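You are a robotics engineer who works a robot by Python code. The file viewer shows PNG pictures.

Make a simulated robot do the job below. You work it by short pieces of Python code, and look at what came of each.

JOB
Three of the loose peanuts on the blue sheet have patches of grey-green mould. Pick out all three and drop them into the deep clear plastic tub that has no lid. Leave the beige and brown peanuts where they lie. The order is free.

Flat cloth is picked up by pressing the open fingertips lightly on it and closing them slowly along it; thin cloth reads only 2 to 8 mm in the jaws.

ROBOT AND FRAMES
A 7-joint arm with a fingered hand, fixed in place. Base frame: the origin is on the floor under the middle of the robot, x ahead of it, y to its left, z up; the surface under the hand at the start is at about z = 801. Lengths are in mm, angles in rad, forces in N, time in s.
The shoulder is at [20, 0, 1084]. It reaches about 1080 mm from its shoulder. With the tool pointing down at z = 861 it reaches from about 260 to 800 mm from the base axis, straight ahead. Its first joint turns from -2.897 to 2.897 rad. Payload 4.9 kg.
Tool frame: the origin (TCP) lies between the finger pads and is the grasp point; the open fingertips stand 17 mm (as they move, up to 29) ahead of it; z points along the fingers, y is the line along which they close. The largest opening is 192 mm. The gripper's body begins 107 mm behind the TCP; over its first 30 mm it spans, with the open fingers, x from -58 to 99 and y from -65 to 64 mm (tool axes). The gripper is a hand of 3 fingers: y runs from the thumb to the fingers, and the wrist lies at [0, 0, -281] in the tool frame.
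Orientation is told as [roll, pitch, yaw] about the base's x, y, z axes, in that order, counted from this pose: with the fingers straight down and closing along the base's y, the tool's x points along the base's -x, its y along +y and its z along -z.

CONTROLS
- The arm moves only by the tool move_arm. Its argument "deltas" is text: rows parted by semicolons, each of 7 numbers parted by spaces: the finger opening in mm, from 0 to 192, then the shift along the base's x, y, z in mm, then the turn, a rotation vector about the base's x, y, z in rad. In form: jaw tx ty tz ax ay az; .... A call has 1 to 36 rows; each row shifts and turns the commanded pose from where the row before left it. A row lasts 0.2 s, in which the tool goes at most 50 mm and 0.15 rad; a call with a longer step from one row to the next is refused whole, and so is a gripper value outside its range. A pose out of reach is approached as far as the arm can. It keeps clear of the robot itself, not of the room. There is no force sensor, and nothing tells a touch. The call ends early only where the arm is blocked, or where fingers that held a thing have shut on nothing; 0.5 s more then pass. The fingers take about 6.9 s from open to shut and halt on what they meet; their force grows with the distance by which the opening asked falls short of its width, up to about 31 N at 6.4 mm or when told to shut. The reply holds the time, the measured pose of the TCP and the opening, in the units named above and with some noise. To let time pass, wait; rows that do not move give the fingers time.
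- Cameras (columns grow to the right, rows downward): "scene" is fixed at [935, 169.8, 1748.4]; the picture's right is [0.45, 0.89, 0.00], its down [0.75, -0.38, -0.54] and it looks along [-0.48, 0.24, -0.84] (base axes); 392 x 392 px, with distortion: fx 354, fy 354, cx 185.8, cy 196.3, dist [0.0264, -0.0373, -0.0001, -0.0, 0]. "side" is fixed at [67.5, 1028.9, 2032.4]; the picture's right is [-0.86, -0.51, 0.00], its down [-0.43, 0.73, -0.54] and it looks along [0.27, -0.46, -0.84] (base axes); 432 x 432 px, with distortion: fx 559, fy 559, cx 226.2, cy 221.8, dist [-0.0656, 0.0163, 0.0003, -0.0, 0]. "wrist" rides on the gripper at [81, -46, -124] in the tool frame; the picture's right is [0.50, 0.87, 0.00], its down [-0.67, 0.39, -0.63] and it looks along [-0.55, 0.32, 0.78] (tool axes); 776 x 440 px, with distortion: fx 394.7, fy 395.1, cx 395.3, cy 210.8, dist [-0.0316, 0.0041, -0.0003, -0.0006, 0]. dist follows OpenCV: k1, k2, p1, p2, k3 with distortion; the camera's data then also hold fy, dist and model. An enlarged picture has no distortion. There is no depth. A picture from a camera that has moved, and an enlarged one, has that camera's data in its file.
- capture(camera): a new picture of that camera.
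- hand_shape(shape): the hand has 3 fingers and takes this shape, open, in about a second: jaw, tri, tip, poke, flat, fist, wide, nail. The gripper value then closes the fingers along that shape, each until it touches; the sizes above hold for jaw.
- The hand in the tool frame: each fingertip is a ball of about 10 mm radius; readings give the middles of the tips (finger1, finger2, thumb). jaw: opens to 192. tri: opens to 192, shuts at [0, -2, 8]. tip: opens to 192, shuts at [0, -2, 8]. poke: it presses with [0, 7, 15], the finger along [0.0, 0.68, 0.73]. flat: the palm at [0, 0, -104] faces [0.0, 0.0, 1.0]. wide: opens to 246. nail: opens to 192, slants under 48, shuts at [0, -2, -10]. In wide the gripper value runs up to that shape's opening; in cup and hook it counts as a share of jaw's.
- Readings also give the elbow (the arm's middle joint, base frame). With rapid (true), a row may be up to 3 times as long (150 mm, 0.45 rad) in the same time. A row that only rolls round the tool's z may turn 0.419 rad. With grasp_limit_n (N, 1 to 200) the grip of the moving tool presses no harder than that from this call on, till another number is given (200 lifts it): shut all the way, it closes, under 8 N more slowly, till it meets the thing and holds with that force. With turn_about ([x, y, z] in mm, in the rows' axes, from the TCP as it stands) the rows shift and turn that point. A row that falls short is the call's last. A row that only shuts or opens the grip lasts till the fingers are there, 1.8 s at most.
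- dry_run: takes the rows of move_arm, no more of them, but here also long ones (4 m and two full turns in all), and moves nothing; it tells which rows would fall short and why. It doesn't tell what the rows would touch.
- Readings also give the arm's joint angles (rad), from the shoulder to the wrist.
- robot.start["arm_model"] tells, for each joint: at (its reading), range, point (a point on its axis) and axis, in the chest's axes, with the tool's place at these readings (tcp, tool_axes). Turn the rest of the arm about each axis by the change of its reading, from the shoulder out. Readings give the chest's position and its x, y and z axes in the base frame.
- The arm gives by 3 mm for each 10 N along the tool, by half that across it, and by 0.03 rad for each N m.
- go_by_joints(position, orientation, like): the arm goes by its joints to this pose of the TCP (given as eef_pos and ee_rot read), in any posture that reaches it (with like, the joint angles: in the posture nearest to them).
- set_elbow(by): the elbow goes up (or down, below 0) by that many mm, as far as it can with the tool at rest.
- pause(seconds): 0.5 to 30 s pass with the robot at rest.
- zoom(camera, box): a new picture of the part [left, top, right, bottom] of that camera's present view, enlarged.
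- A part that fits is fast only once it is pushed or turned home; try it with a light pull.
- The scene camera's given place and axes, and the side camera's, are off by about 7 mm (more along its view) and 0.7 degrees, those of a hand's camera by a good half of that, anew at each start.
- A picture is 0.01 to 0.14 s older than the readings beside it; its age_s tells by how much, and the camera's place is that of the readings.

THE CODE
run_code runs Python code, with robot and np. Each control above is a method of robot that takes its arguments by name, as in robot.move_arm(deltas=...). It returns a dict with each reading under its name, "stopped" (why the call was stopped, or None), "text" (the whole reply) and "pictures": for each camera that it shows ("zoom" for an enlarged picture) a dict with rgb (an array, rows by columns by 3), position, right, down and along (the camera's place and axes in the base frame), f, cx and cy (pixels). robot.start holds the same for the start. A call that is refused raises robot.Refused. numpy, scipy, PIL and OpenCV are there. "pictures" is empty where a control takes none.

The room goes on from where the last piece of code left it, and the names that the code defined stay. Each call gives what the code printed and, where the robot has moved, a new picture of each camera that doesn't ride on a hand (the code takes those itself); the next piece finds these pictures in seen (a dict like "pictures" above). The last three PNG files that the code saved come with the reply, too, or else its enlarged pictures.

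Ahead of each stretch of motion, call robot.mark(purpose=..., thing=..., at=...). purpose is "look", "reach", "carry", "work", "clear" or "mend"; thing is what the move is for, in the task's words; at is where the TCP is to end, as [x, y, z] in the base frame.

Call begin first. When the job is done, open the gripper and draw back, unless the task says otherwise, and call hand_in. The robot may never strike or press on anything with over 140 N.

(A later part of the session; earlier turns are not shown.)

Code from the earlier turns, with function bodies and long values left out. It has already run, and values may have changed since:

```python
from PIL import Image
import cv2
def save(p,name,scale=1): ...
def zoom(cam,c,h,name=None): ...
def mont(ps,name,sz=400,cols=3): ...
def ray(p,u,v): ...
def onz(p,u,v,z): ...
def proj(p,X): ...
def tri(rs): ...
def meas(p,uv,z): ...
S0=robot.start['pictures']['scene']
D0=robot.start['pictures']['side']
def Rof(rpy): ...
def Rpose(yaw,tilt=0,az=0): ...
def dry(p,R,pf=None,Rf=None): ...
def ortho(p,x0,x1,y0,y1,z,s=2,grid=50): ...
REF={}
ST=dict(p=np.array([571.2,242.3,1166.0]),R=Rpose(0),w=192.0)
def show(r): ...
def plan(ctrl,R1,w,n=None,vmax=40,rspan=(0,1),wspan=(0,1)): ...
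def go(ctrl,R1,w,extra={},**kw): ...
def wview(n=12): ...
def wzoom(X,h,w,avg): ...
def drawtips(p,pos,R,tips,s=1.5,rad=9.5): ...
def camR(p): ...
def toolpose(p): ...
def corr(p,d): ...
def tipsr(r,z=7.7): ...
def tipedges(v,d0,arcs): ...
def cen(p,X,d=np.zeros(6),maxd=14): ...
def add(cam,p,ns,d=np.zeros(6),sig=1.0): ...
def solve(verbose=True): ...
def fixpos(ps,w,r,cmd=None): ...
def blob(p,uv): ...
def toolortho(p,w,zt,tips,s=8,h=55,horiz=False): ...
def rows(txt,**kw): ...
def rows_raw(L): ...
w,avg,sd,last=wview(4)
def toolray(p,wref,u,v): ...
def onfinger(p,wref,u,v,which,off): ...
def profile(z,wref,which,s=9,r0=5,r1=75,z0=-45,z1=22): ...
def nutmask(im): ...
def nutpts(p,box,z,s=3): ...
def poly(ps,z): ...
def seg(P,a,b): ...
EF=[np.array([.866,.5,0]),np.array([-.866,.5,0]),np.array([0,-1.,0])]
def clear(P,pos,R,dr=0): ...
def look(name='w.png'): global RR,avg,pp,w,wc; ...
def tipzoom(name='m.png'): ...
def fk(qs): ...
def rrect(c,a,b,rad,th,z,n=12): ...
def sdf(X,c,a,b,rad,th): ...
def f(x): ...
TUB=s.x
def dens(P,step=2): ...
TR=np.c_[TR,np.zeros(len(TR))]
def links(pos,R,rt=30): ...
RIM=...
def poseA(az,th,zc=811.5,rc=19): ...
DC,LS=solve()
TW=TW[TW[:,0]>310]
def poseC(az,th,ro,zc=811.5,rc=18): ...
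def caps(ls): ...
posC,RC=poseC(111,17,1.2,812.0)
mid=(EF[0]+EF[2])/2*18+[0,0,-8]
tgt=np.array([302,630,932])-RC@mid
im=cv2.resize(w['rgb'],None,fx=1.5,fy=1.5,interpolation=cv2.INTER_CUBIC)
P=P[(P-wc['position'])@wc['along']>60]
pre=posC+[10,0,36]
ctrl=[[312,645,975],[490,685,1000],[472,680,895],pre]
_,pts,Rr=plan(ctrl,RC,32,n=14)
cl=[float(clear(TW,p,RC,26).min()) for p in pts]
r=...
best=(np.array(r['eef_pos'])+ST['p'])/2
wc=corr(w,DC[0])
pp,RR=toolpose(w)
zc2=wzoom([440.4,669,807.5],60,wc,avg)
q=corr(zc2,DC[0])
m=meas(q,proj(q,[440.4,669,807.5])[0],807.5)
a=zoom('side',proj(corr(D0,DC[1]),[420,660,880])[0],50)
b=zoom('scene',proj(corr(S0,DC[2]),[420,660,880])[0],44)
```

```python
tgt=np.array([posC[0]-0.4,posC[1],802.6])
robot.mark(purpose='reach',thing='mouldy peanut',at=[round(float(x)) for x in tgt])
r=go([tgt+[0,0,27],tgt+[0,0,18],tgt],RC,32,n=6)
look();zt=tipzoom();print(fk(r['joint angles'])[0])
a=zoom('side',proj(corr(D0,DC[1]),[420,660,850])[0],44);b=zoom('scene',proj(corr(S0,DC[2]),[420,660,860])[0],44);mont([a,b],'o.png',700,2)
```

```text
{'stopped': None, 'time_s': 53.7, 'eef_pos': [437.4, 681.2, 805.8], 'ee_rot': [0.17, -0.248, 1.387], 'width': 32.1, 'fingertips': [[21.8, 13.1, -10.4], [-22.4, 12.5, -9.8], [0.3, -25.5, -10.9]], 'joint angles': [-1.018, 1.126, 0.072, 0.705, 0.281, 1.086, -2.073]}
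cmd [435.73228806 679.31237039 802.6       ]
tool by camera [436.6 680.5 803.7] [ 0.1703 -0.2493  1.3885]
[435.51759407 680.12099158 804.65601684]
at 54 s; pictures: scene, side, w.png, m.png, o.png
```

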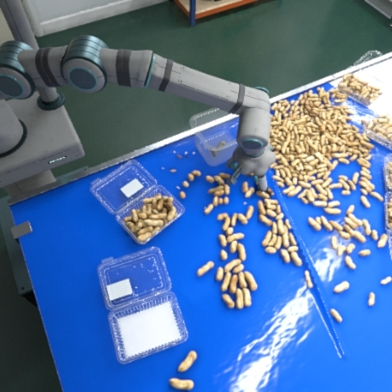

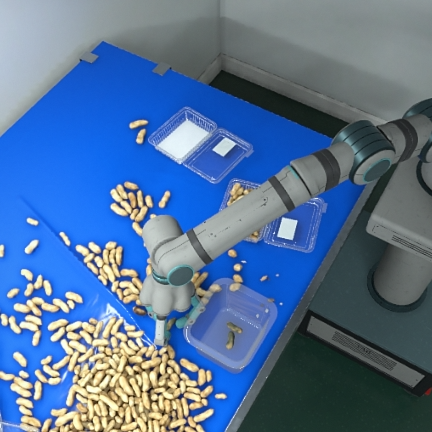

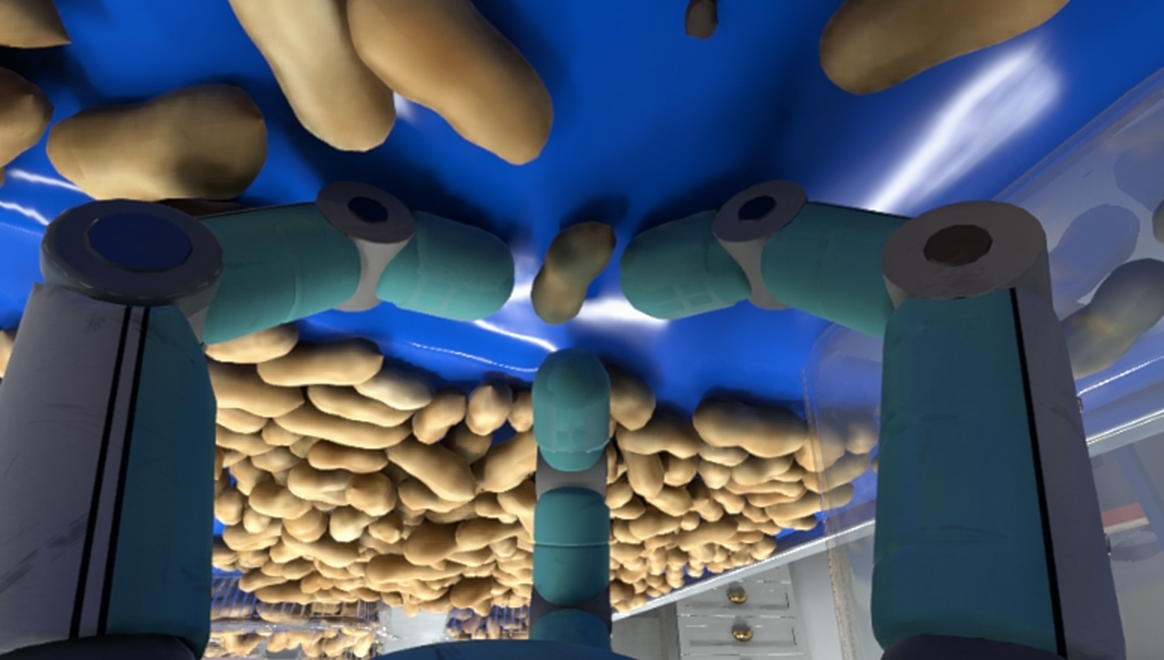

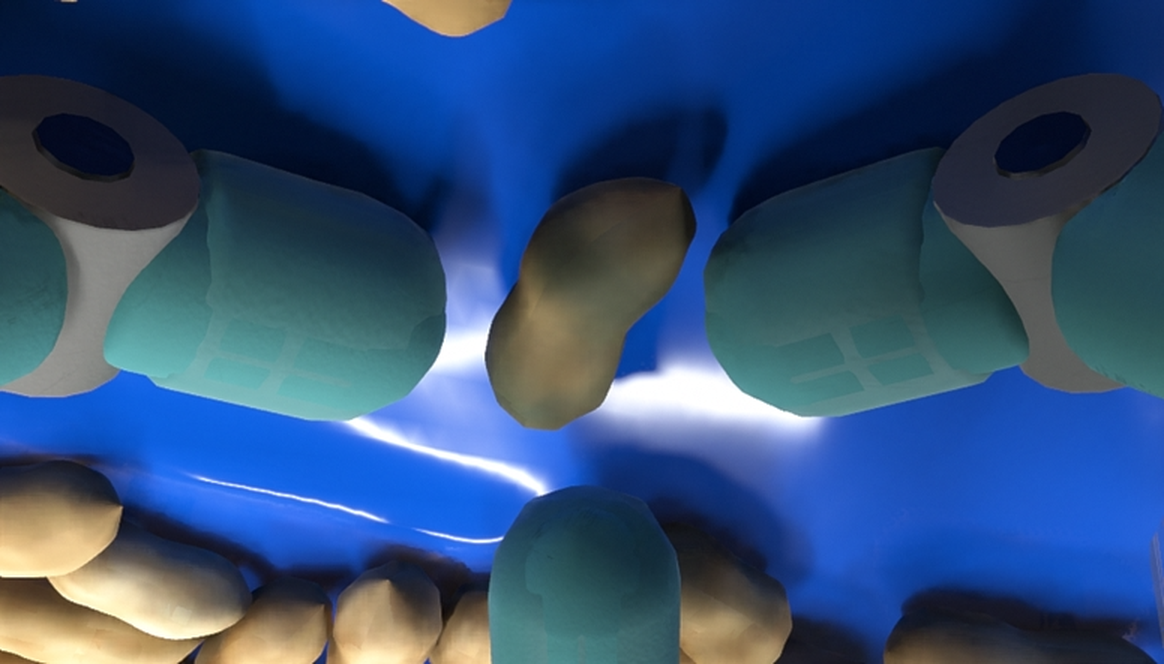

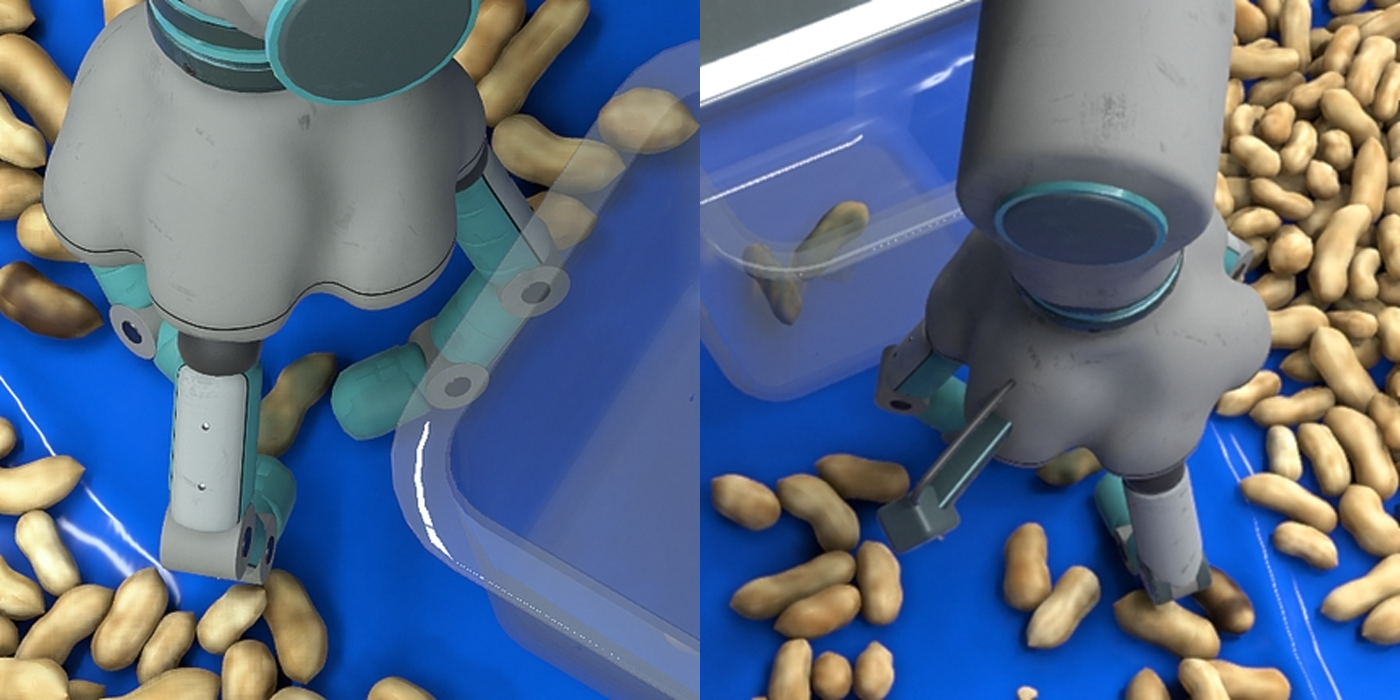

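```python
r=rows('10 0 0 -1.0 0 0 0; 10 0 0 0 0 0 0; 10 0 0 0 0 0 0; 10 0 0 0 0 0 0',grasp_limit_n=5)
look();zt=tipzoom();print(fk(r['joint angles'])[0])
a=zoom('side',proj(corr(D0,DC[1]),[438,670,815])[0],24);b=zoom('scene',proj(corr(S0,DC[2]),[438,670,815])[0],24);mont([a,b],'o.png',700,2)
```

```text
{'stopped': None, 'time_s': 55.0, 'eef_pos': [436.5, 680.2, 803.0], 'ee_rot': [0.17, -0.247, 1.388], 'width': 21.5, 'fingertips': [[15.3, 7.9, -13.8], [-14.4, 8.2, -12.6], [-0.3, -19.1, -12.6]], 'joint angles': [-1.018, 1.126, 0.073, 0.707, 0.283, 1.084, -2.077]}
cmd [435.73228806 679.31237039 801.6       ]
tool by camera [437.1 679.3 801.1] [ 0.1718 -0.2472  1.3872]
[434.8380581  679.86183027 803.20364455]
at 55 s; pictures: scene, side, w.png, m.png, o.png
```

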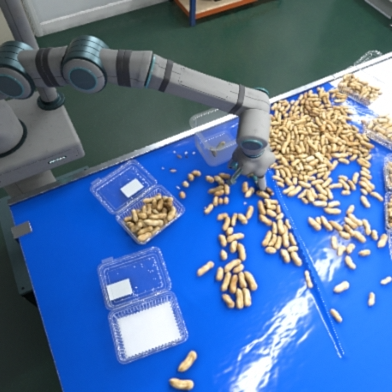

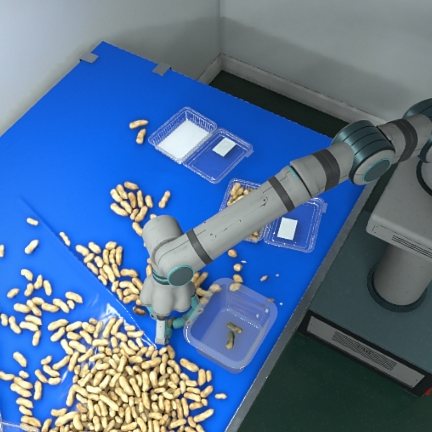

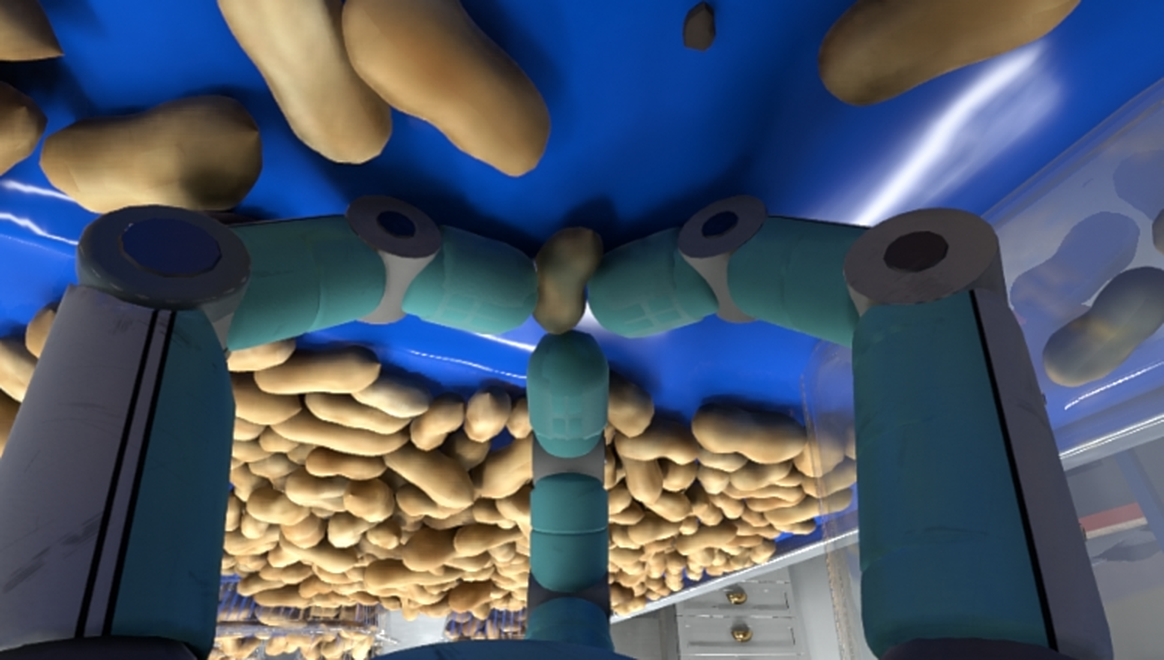

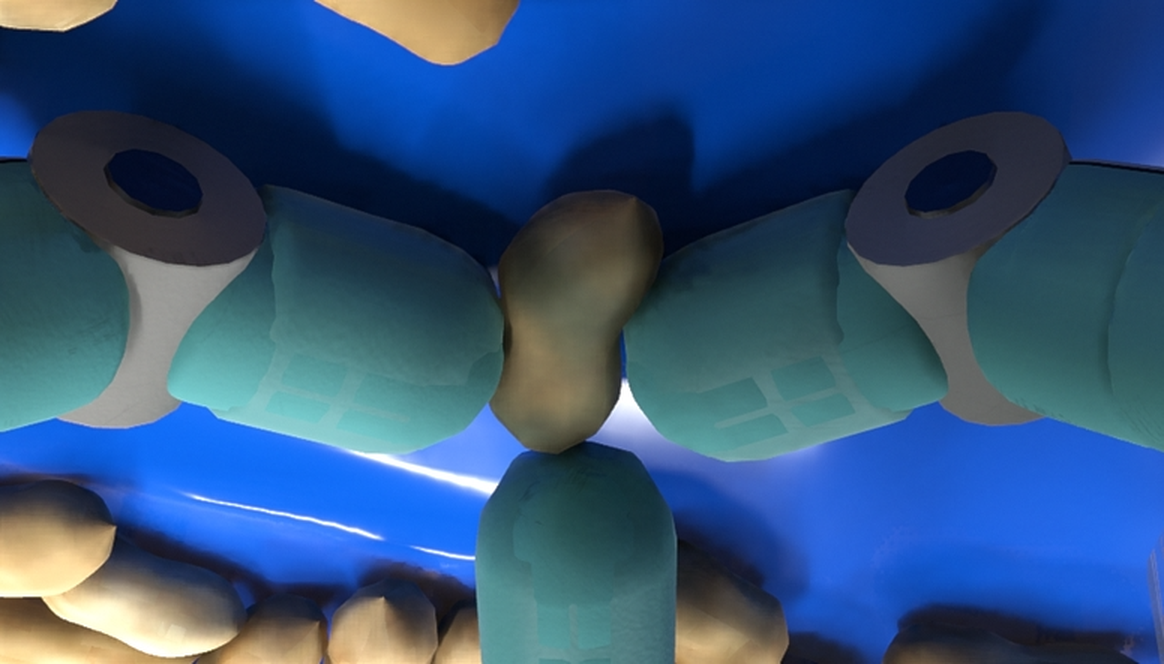

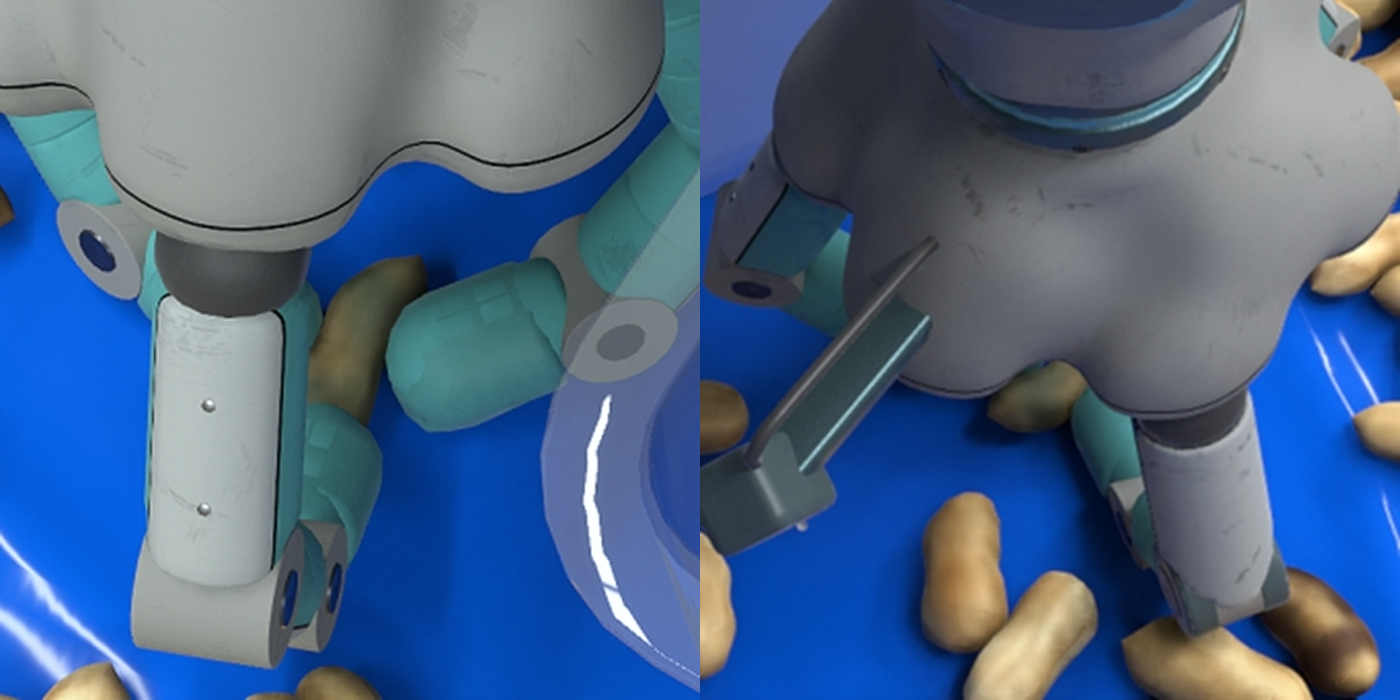

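```python
robot.mark(purpose='carry',thing='mouldy peanut',at=[305,645,927])
r=rows('10 0 0 8 0 0 0; 10 0.5 0 8 0 0 0; 10 1.5 0 8 0 0 0; 10 3 0 8 0 0 0')
look();zt=tipzoom();print(fk(r['joint angles'])[0])
a=zoom('side',proj(corr(D0,DC[1]),[440,670,835])[0],24);b=zoom('scene',proj(corr(S0,DC[2]),[440,670,835])[0],24);mont([a,b],'o.png',700,2)
```

```text
{'stopped': None, 'time_s': 56.3, 'eef_pos': [440.8, 681.1, 833.5], 'ee_rot': [0.172, -0.247, 1.386], 'width': 18.0, 'fingertips': [[14.6, 7.8, -11.7], [-13.8, 8.0, -12.4], [0.4, -18.1, -12.1]], 'joint angles': [-1.012, 1.114, 0.051, 0.688, 0.278, 1.136, -2.065]}
cmd [440.73228806 679.31237039 833.6       ]
tool by camera [440.9 679.7 832.2] [ 0.1729 -0.2486  1.386 ]
[440.37253153 680.63840619 833.38503855]
at 56 s; pictures: scene, side, w.png, m.png, o.png
```

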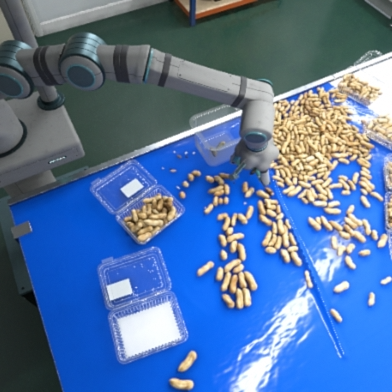

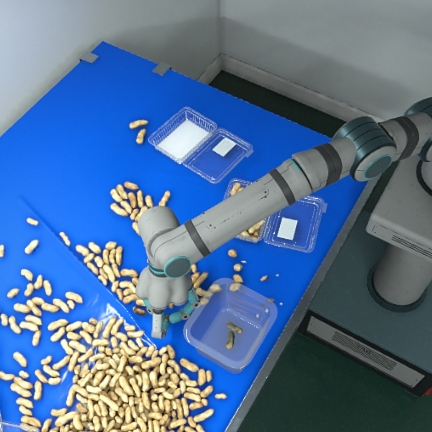

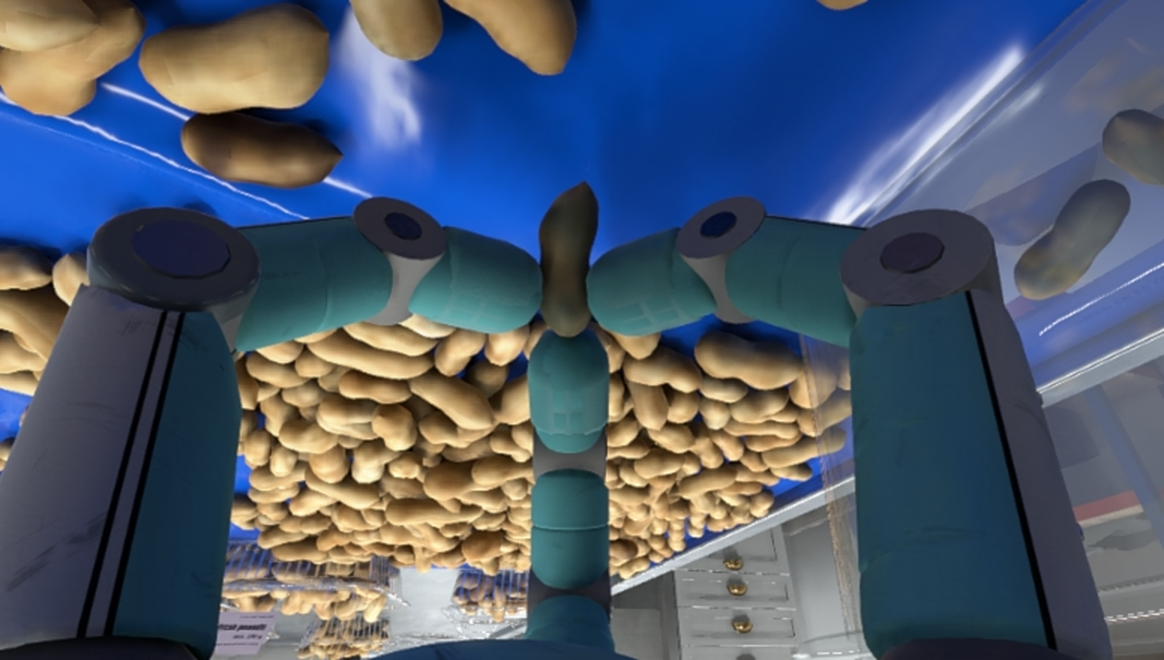

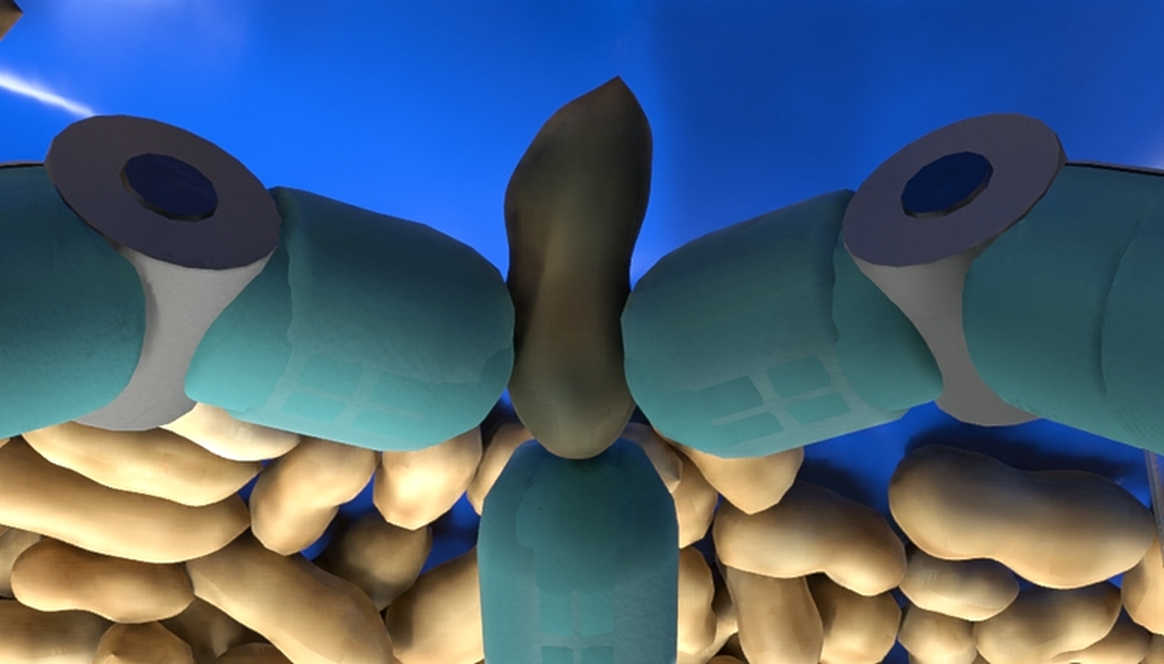

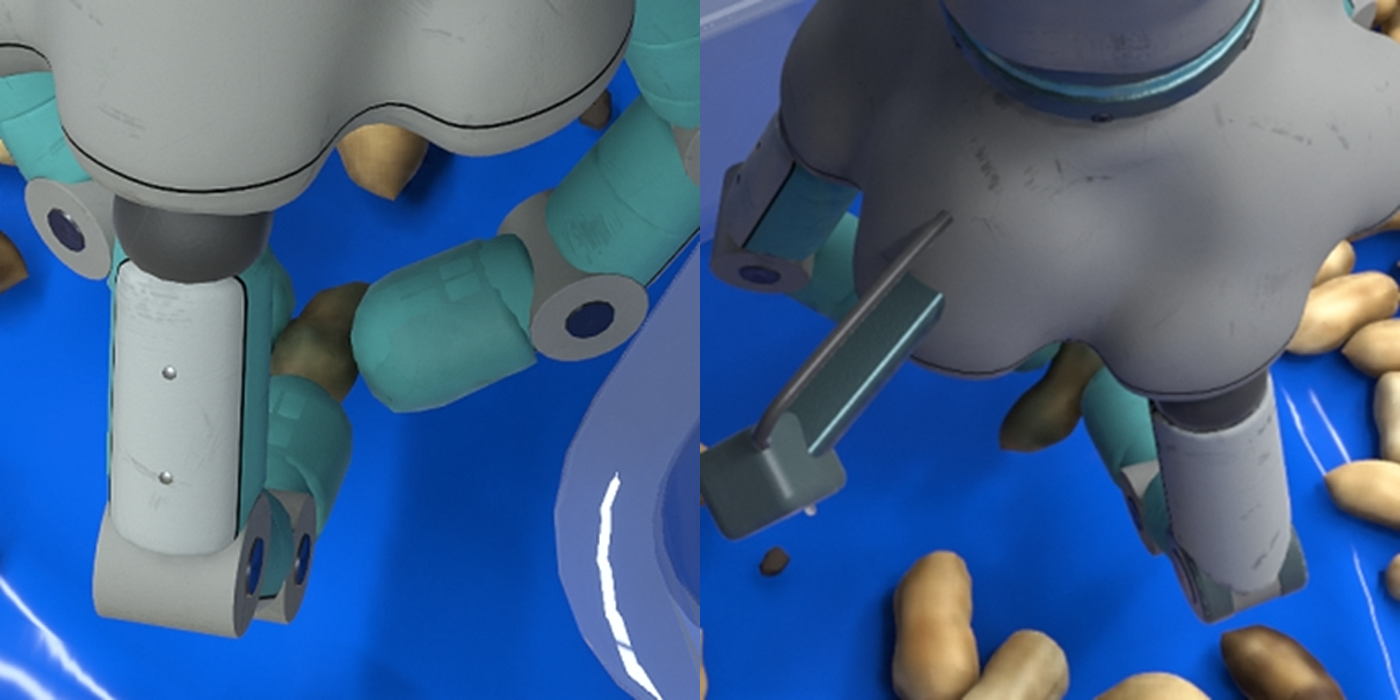

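```python
tgt=np.array([303,645,928.])
ctrl=[[470,680,895],[490,685,1005],[315,648,980],tgt]
_,pts,Rr=plan(ctrl,RC,10,n=15);cl=[float(clear(TW,p,RC,19).min()) for p in pts];print(cl)
robot.mark(purpose='carry',thing='mouldy peanut',at=[303,645,928])
if min(cl)>12: r=go(ctrl,RC,10,n=15)
look()
a=zoom('side',proj(corr(D0,DC[1]),[300,629,900])[0],66);b=zoom('scene',proj(corr(S0,DC[2]),[300,629,900])[0],50);mont([a,b],'m.png',650,2)
```

```text
[18.5, 18.7, 19.0, 18.9, 23.3, 34.1, 38.5, 42.3, 46.7, 47.6, 45.4, 40.3, 33.0, 26.0, 21.1, 19.1]
{'stopped': None, 'time_s': 59.7, 'eef_pos': [302.4, 645.9, 928.7], 'ee_rot': [0.173, -0.244, 1.386], 'width': 16.7, 'fingertips': [[14.6, 7.8, -11.7], [-12.7, 8.2, -11.9], [0.3, -17.7, -11.0]], 'joint angles': [-1.164, 0.578, 0.187, 1.197, 0.265, 0.995, -1.939]}
cmd [303. 645. 928.]
tool by camera [303.1 645.2 927.6] [ 0.1734 -0.2436  1.3861]
at 60 s; pictures: scene, side, w.png, m.png
```

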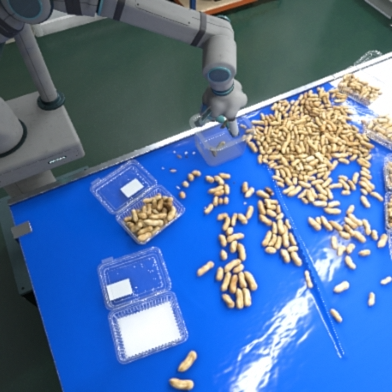

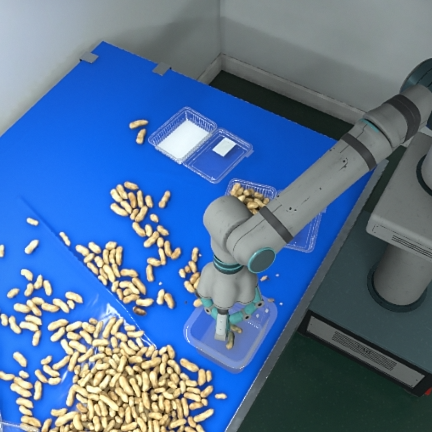

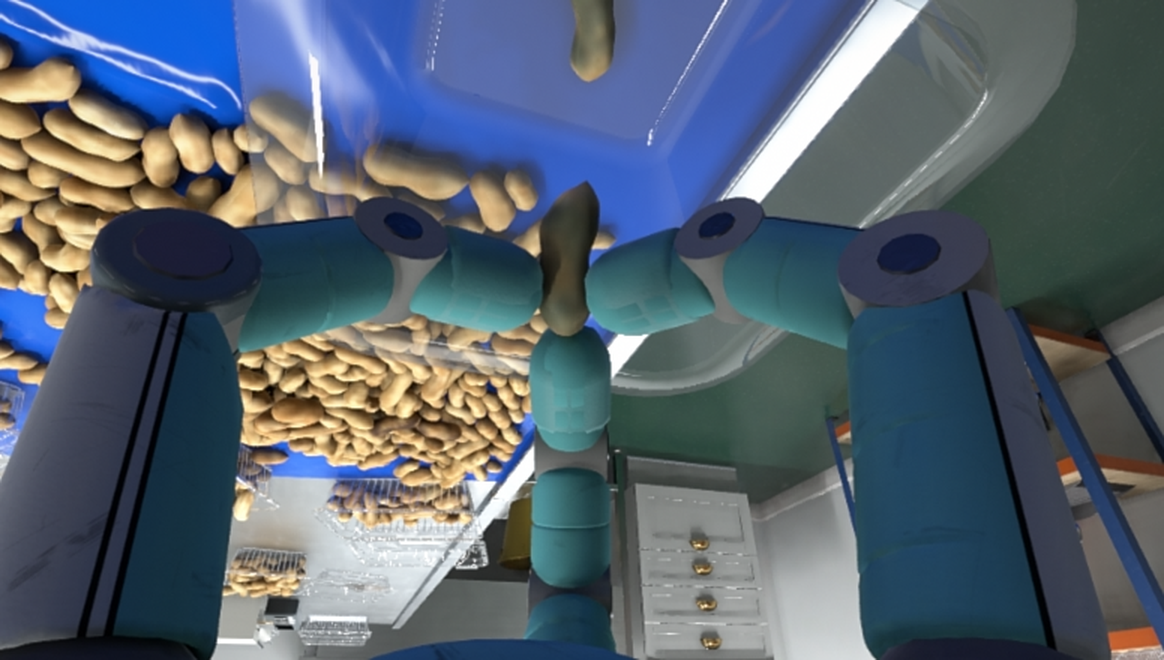

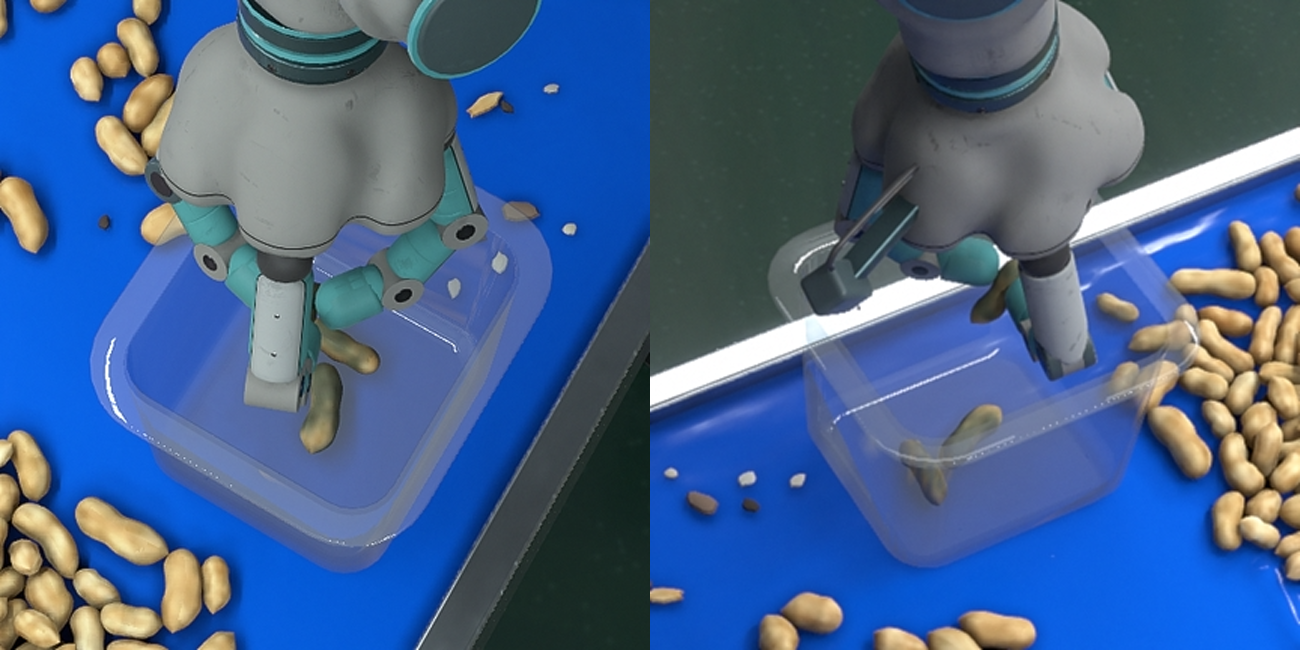

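```python
robot.mark(purpose='clear',thing='mouldy peanut',at=[380,520,1130])
r=rows('36 0 0 0 0 0 0')
r=go([[305,635,1040],[380,520,1130]],RC,100,n=14,wspan=(0.25,1))
a=zoom('side',(225,325),66);b=zoom('scene',(225,140),50);mont([a,b],'m.png',650,2)
TA,TB=a,b
now={k:zoom(*v[:3]) for k,v in REF.items()}
mont([REF[k][3] for k in ('d1','d2','d3')]+[now[k] for k in ('d1','d2','d3')],'o.png',460,3)
mont([REF[k][3] for k in ('s1','s2','s3')]+[now[k] for k in ('s1','s2','s3')],'w.png',460,3)
```

```text
{'stopped': None, 'time_s': 60.8, 'eef_pos': [302.5, 645.8, 928.7], 'ee_rot': [0.173, -0.244, 1.386], 'width': 34.7, 'fingertips': [[24.3, 14.3, -10.6], [-23.2, 12.9, -11.2], [-0.2, -28.3, -9.9]], 'joint angles': [-1.164, 0.579, 0.187, 1.197, 0.265, 0.997, -1.939]}
cmd [303. 645. 928.]
{'stopped': None, 'time_s': 64.0, 'eef_pos': [380.8, 519.4, 1130.0], 'ee_rot': [0.173, -0.245, 1.386], 'width': 100.0, 'fingertips': [[51.4, 29.6, 7.3], [-50.8, 29.8, 6.6], [0.0, -59.0, 8.4]], 'joint angles': [-0.956, 0.342, 0.079, 1.211, 0.264, 1.368, -2.056]}
cmd [ 380.  520. 1130.]
at 64 s; pictures: scene, side, m.png, o.png, w.png
```

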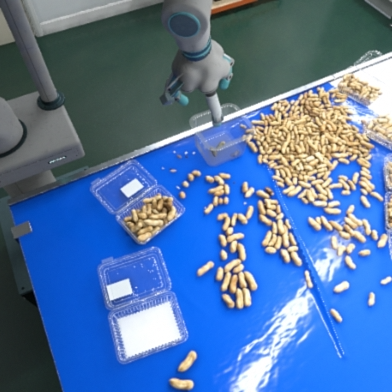

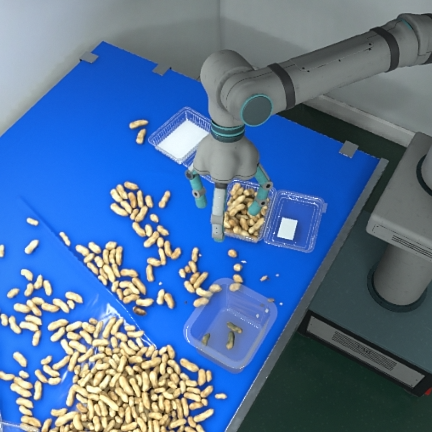

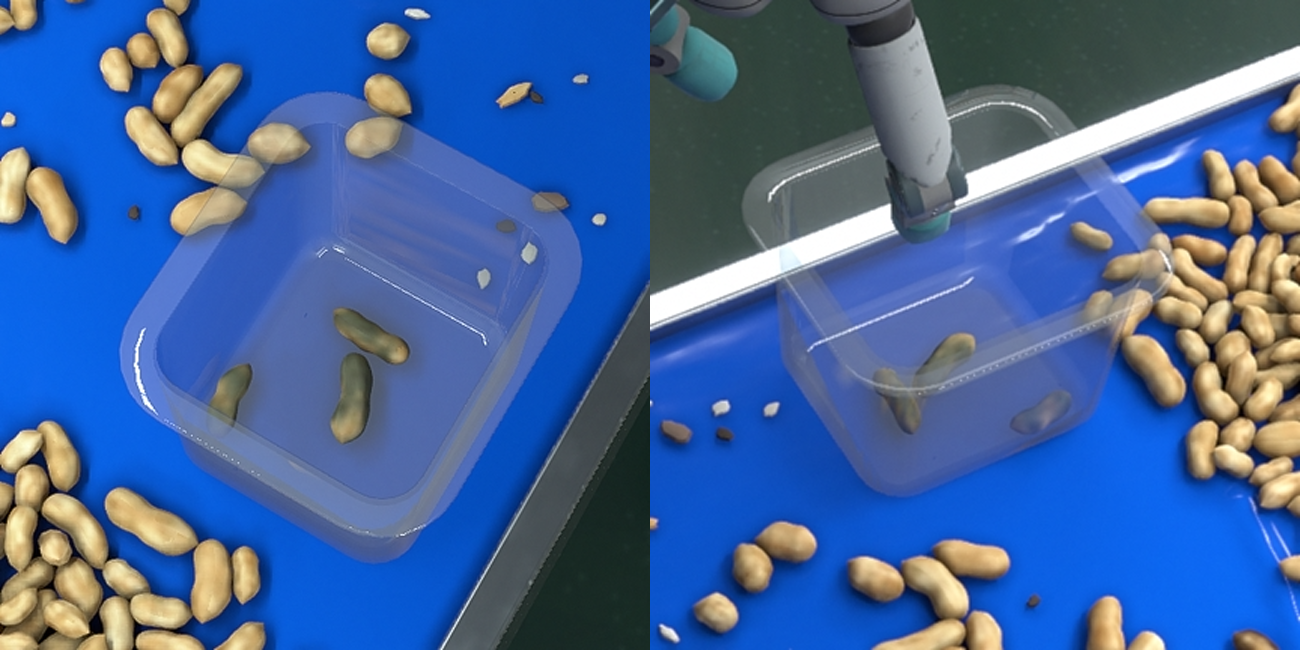

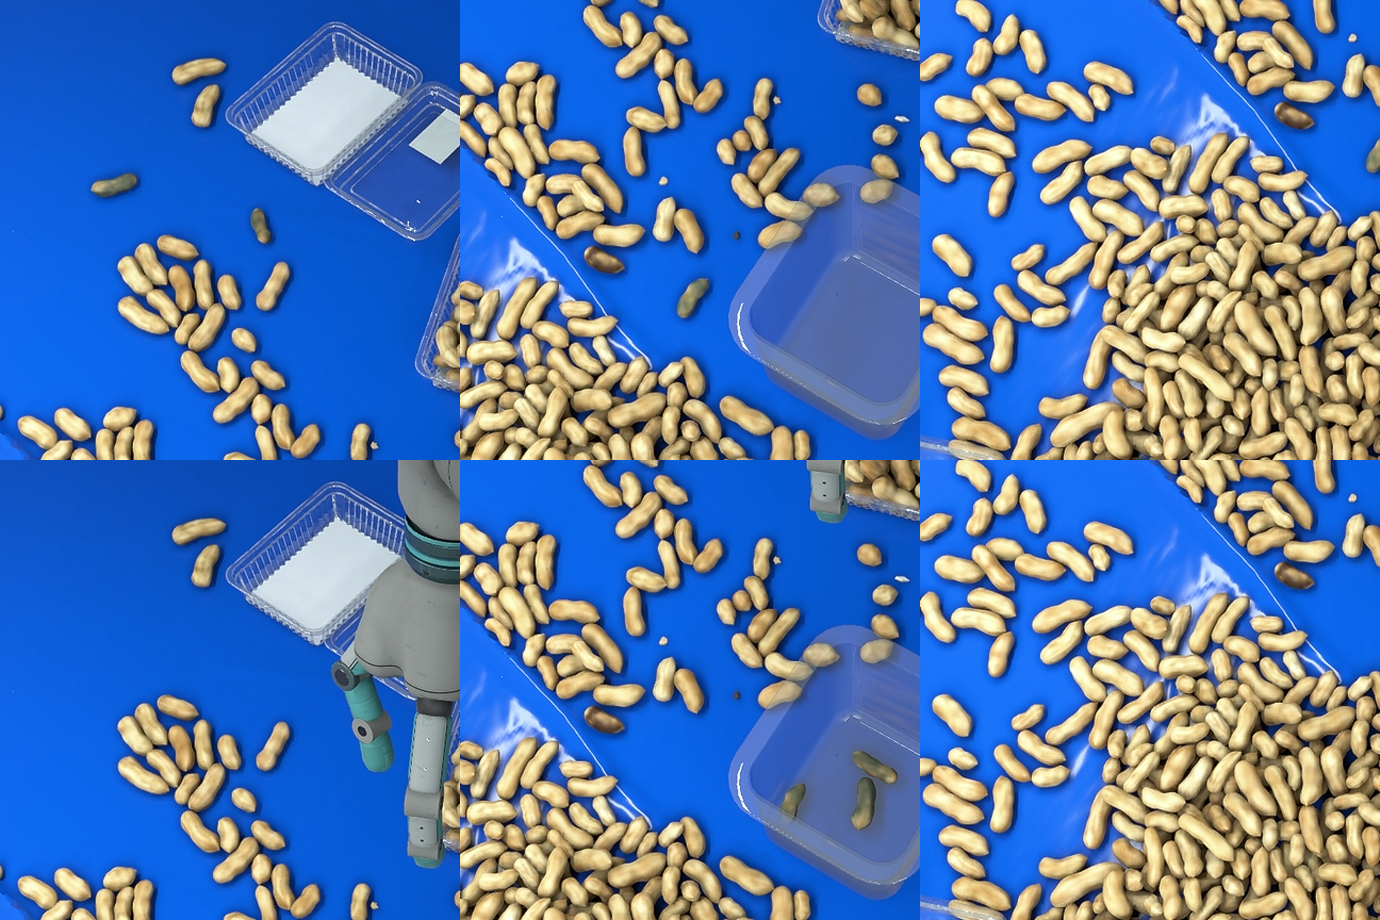

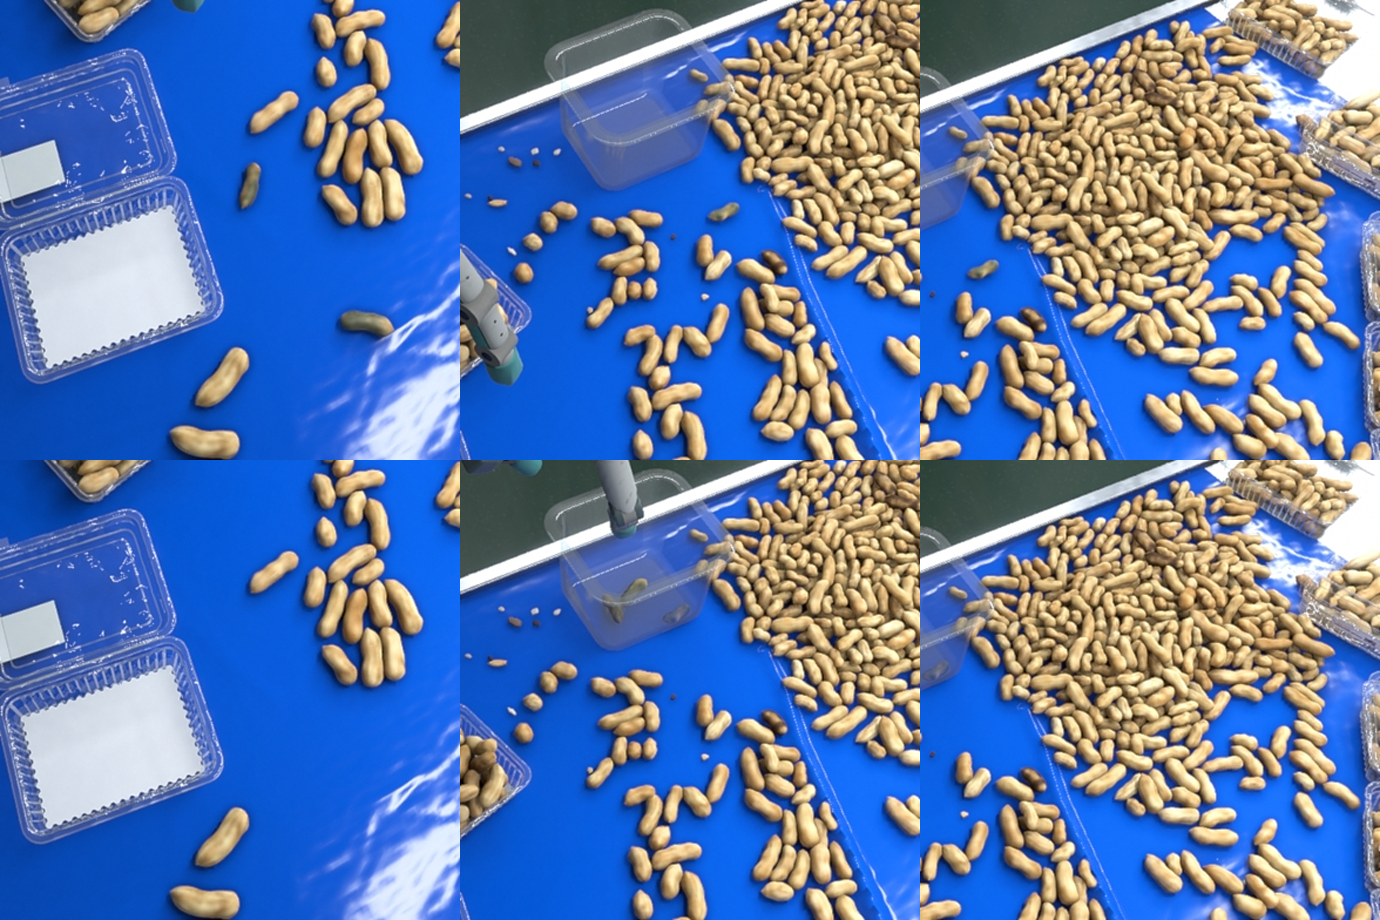

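Request:
hand_in()

```text
Handed in.
```

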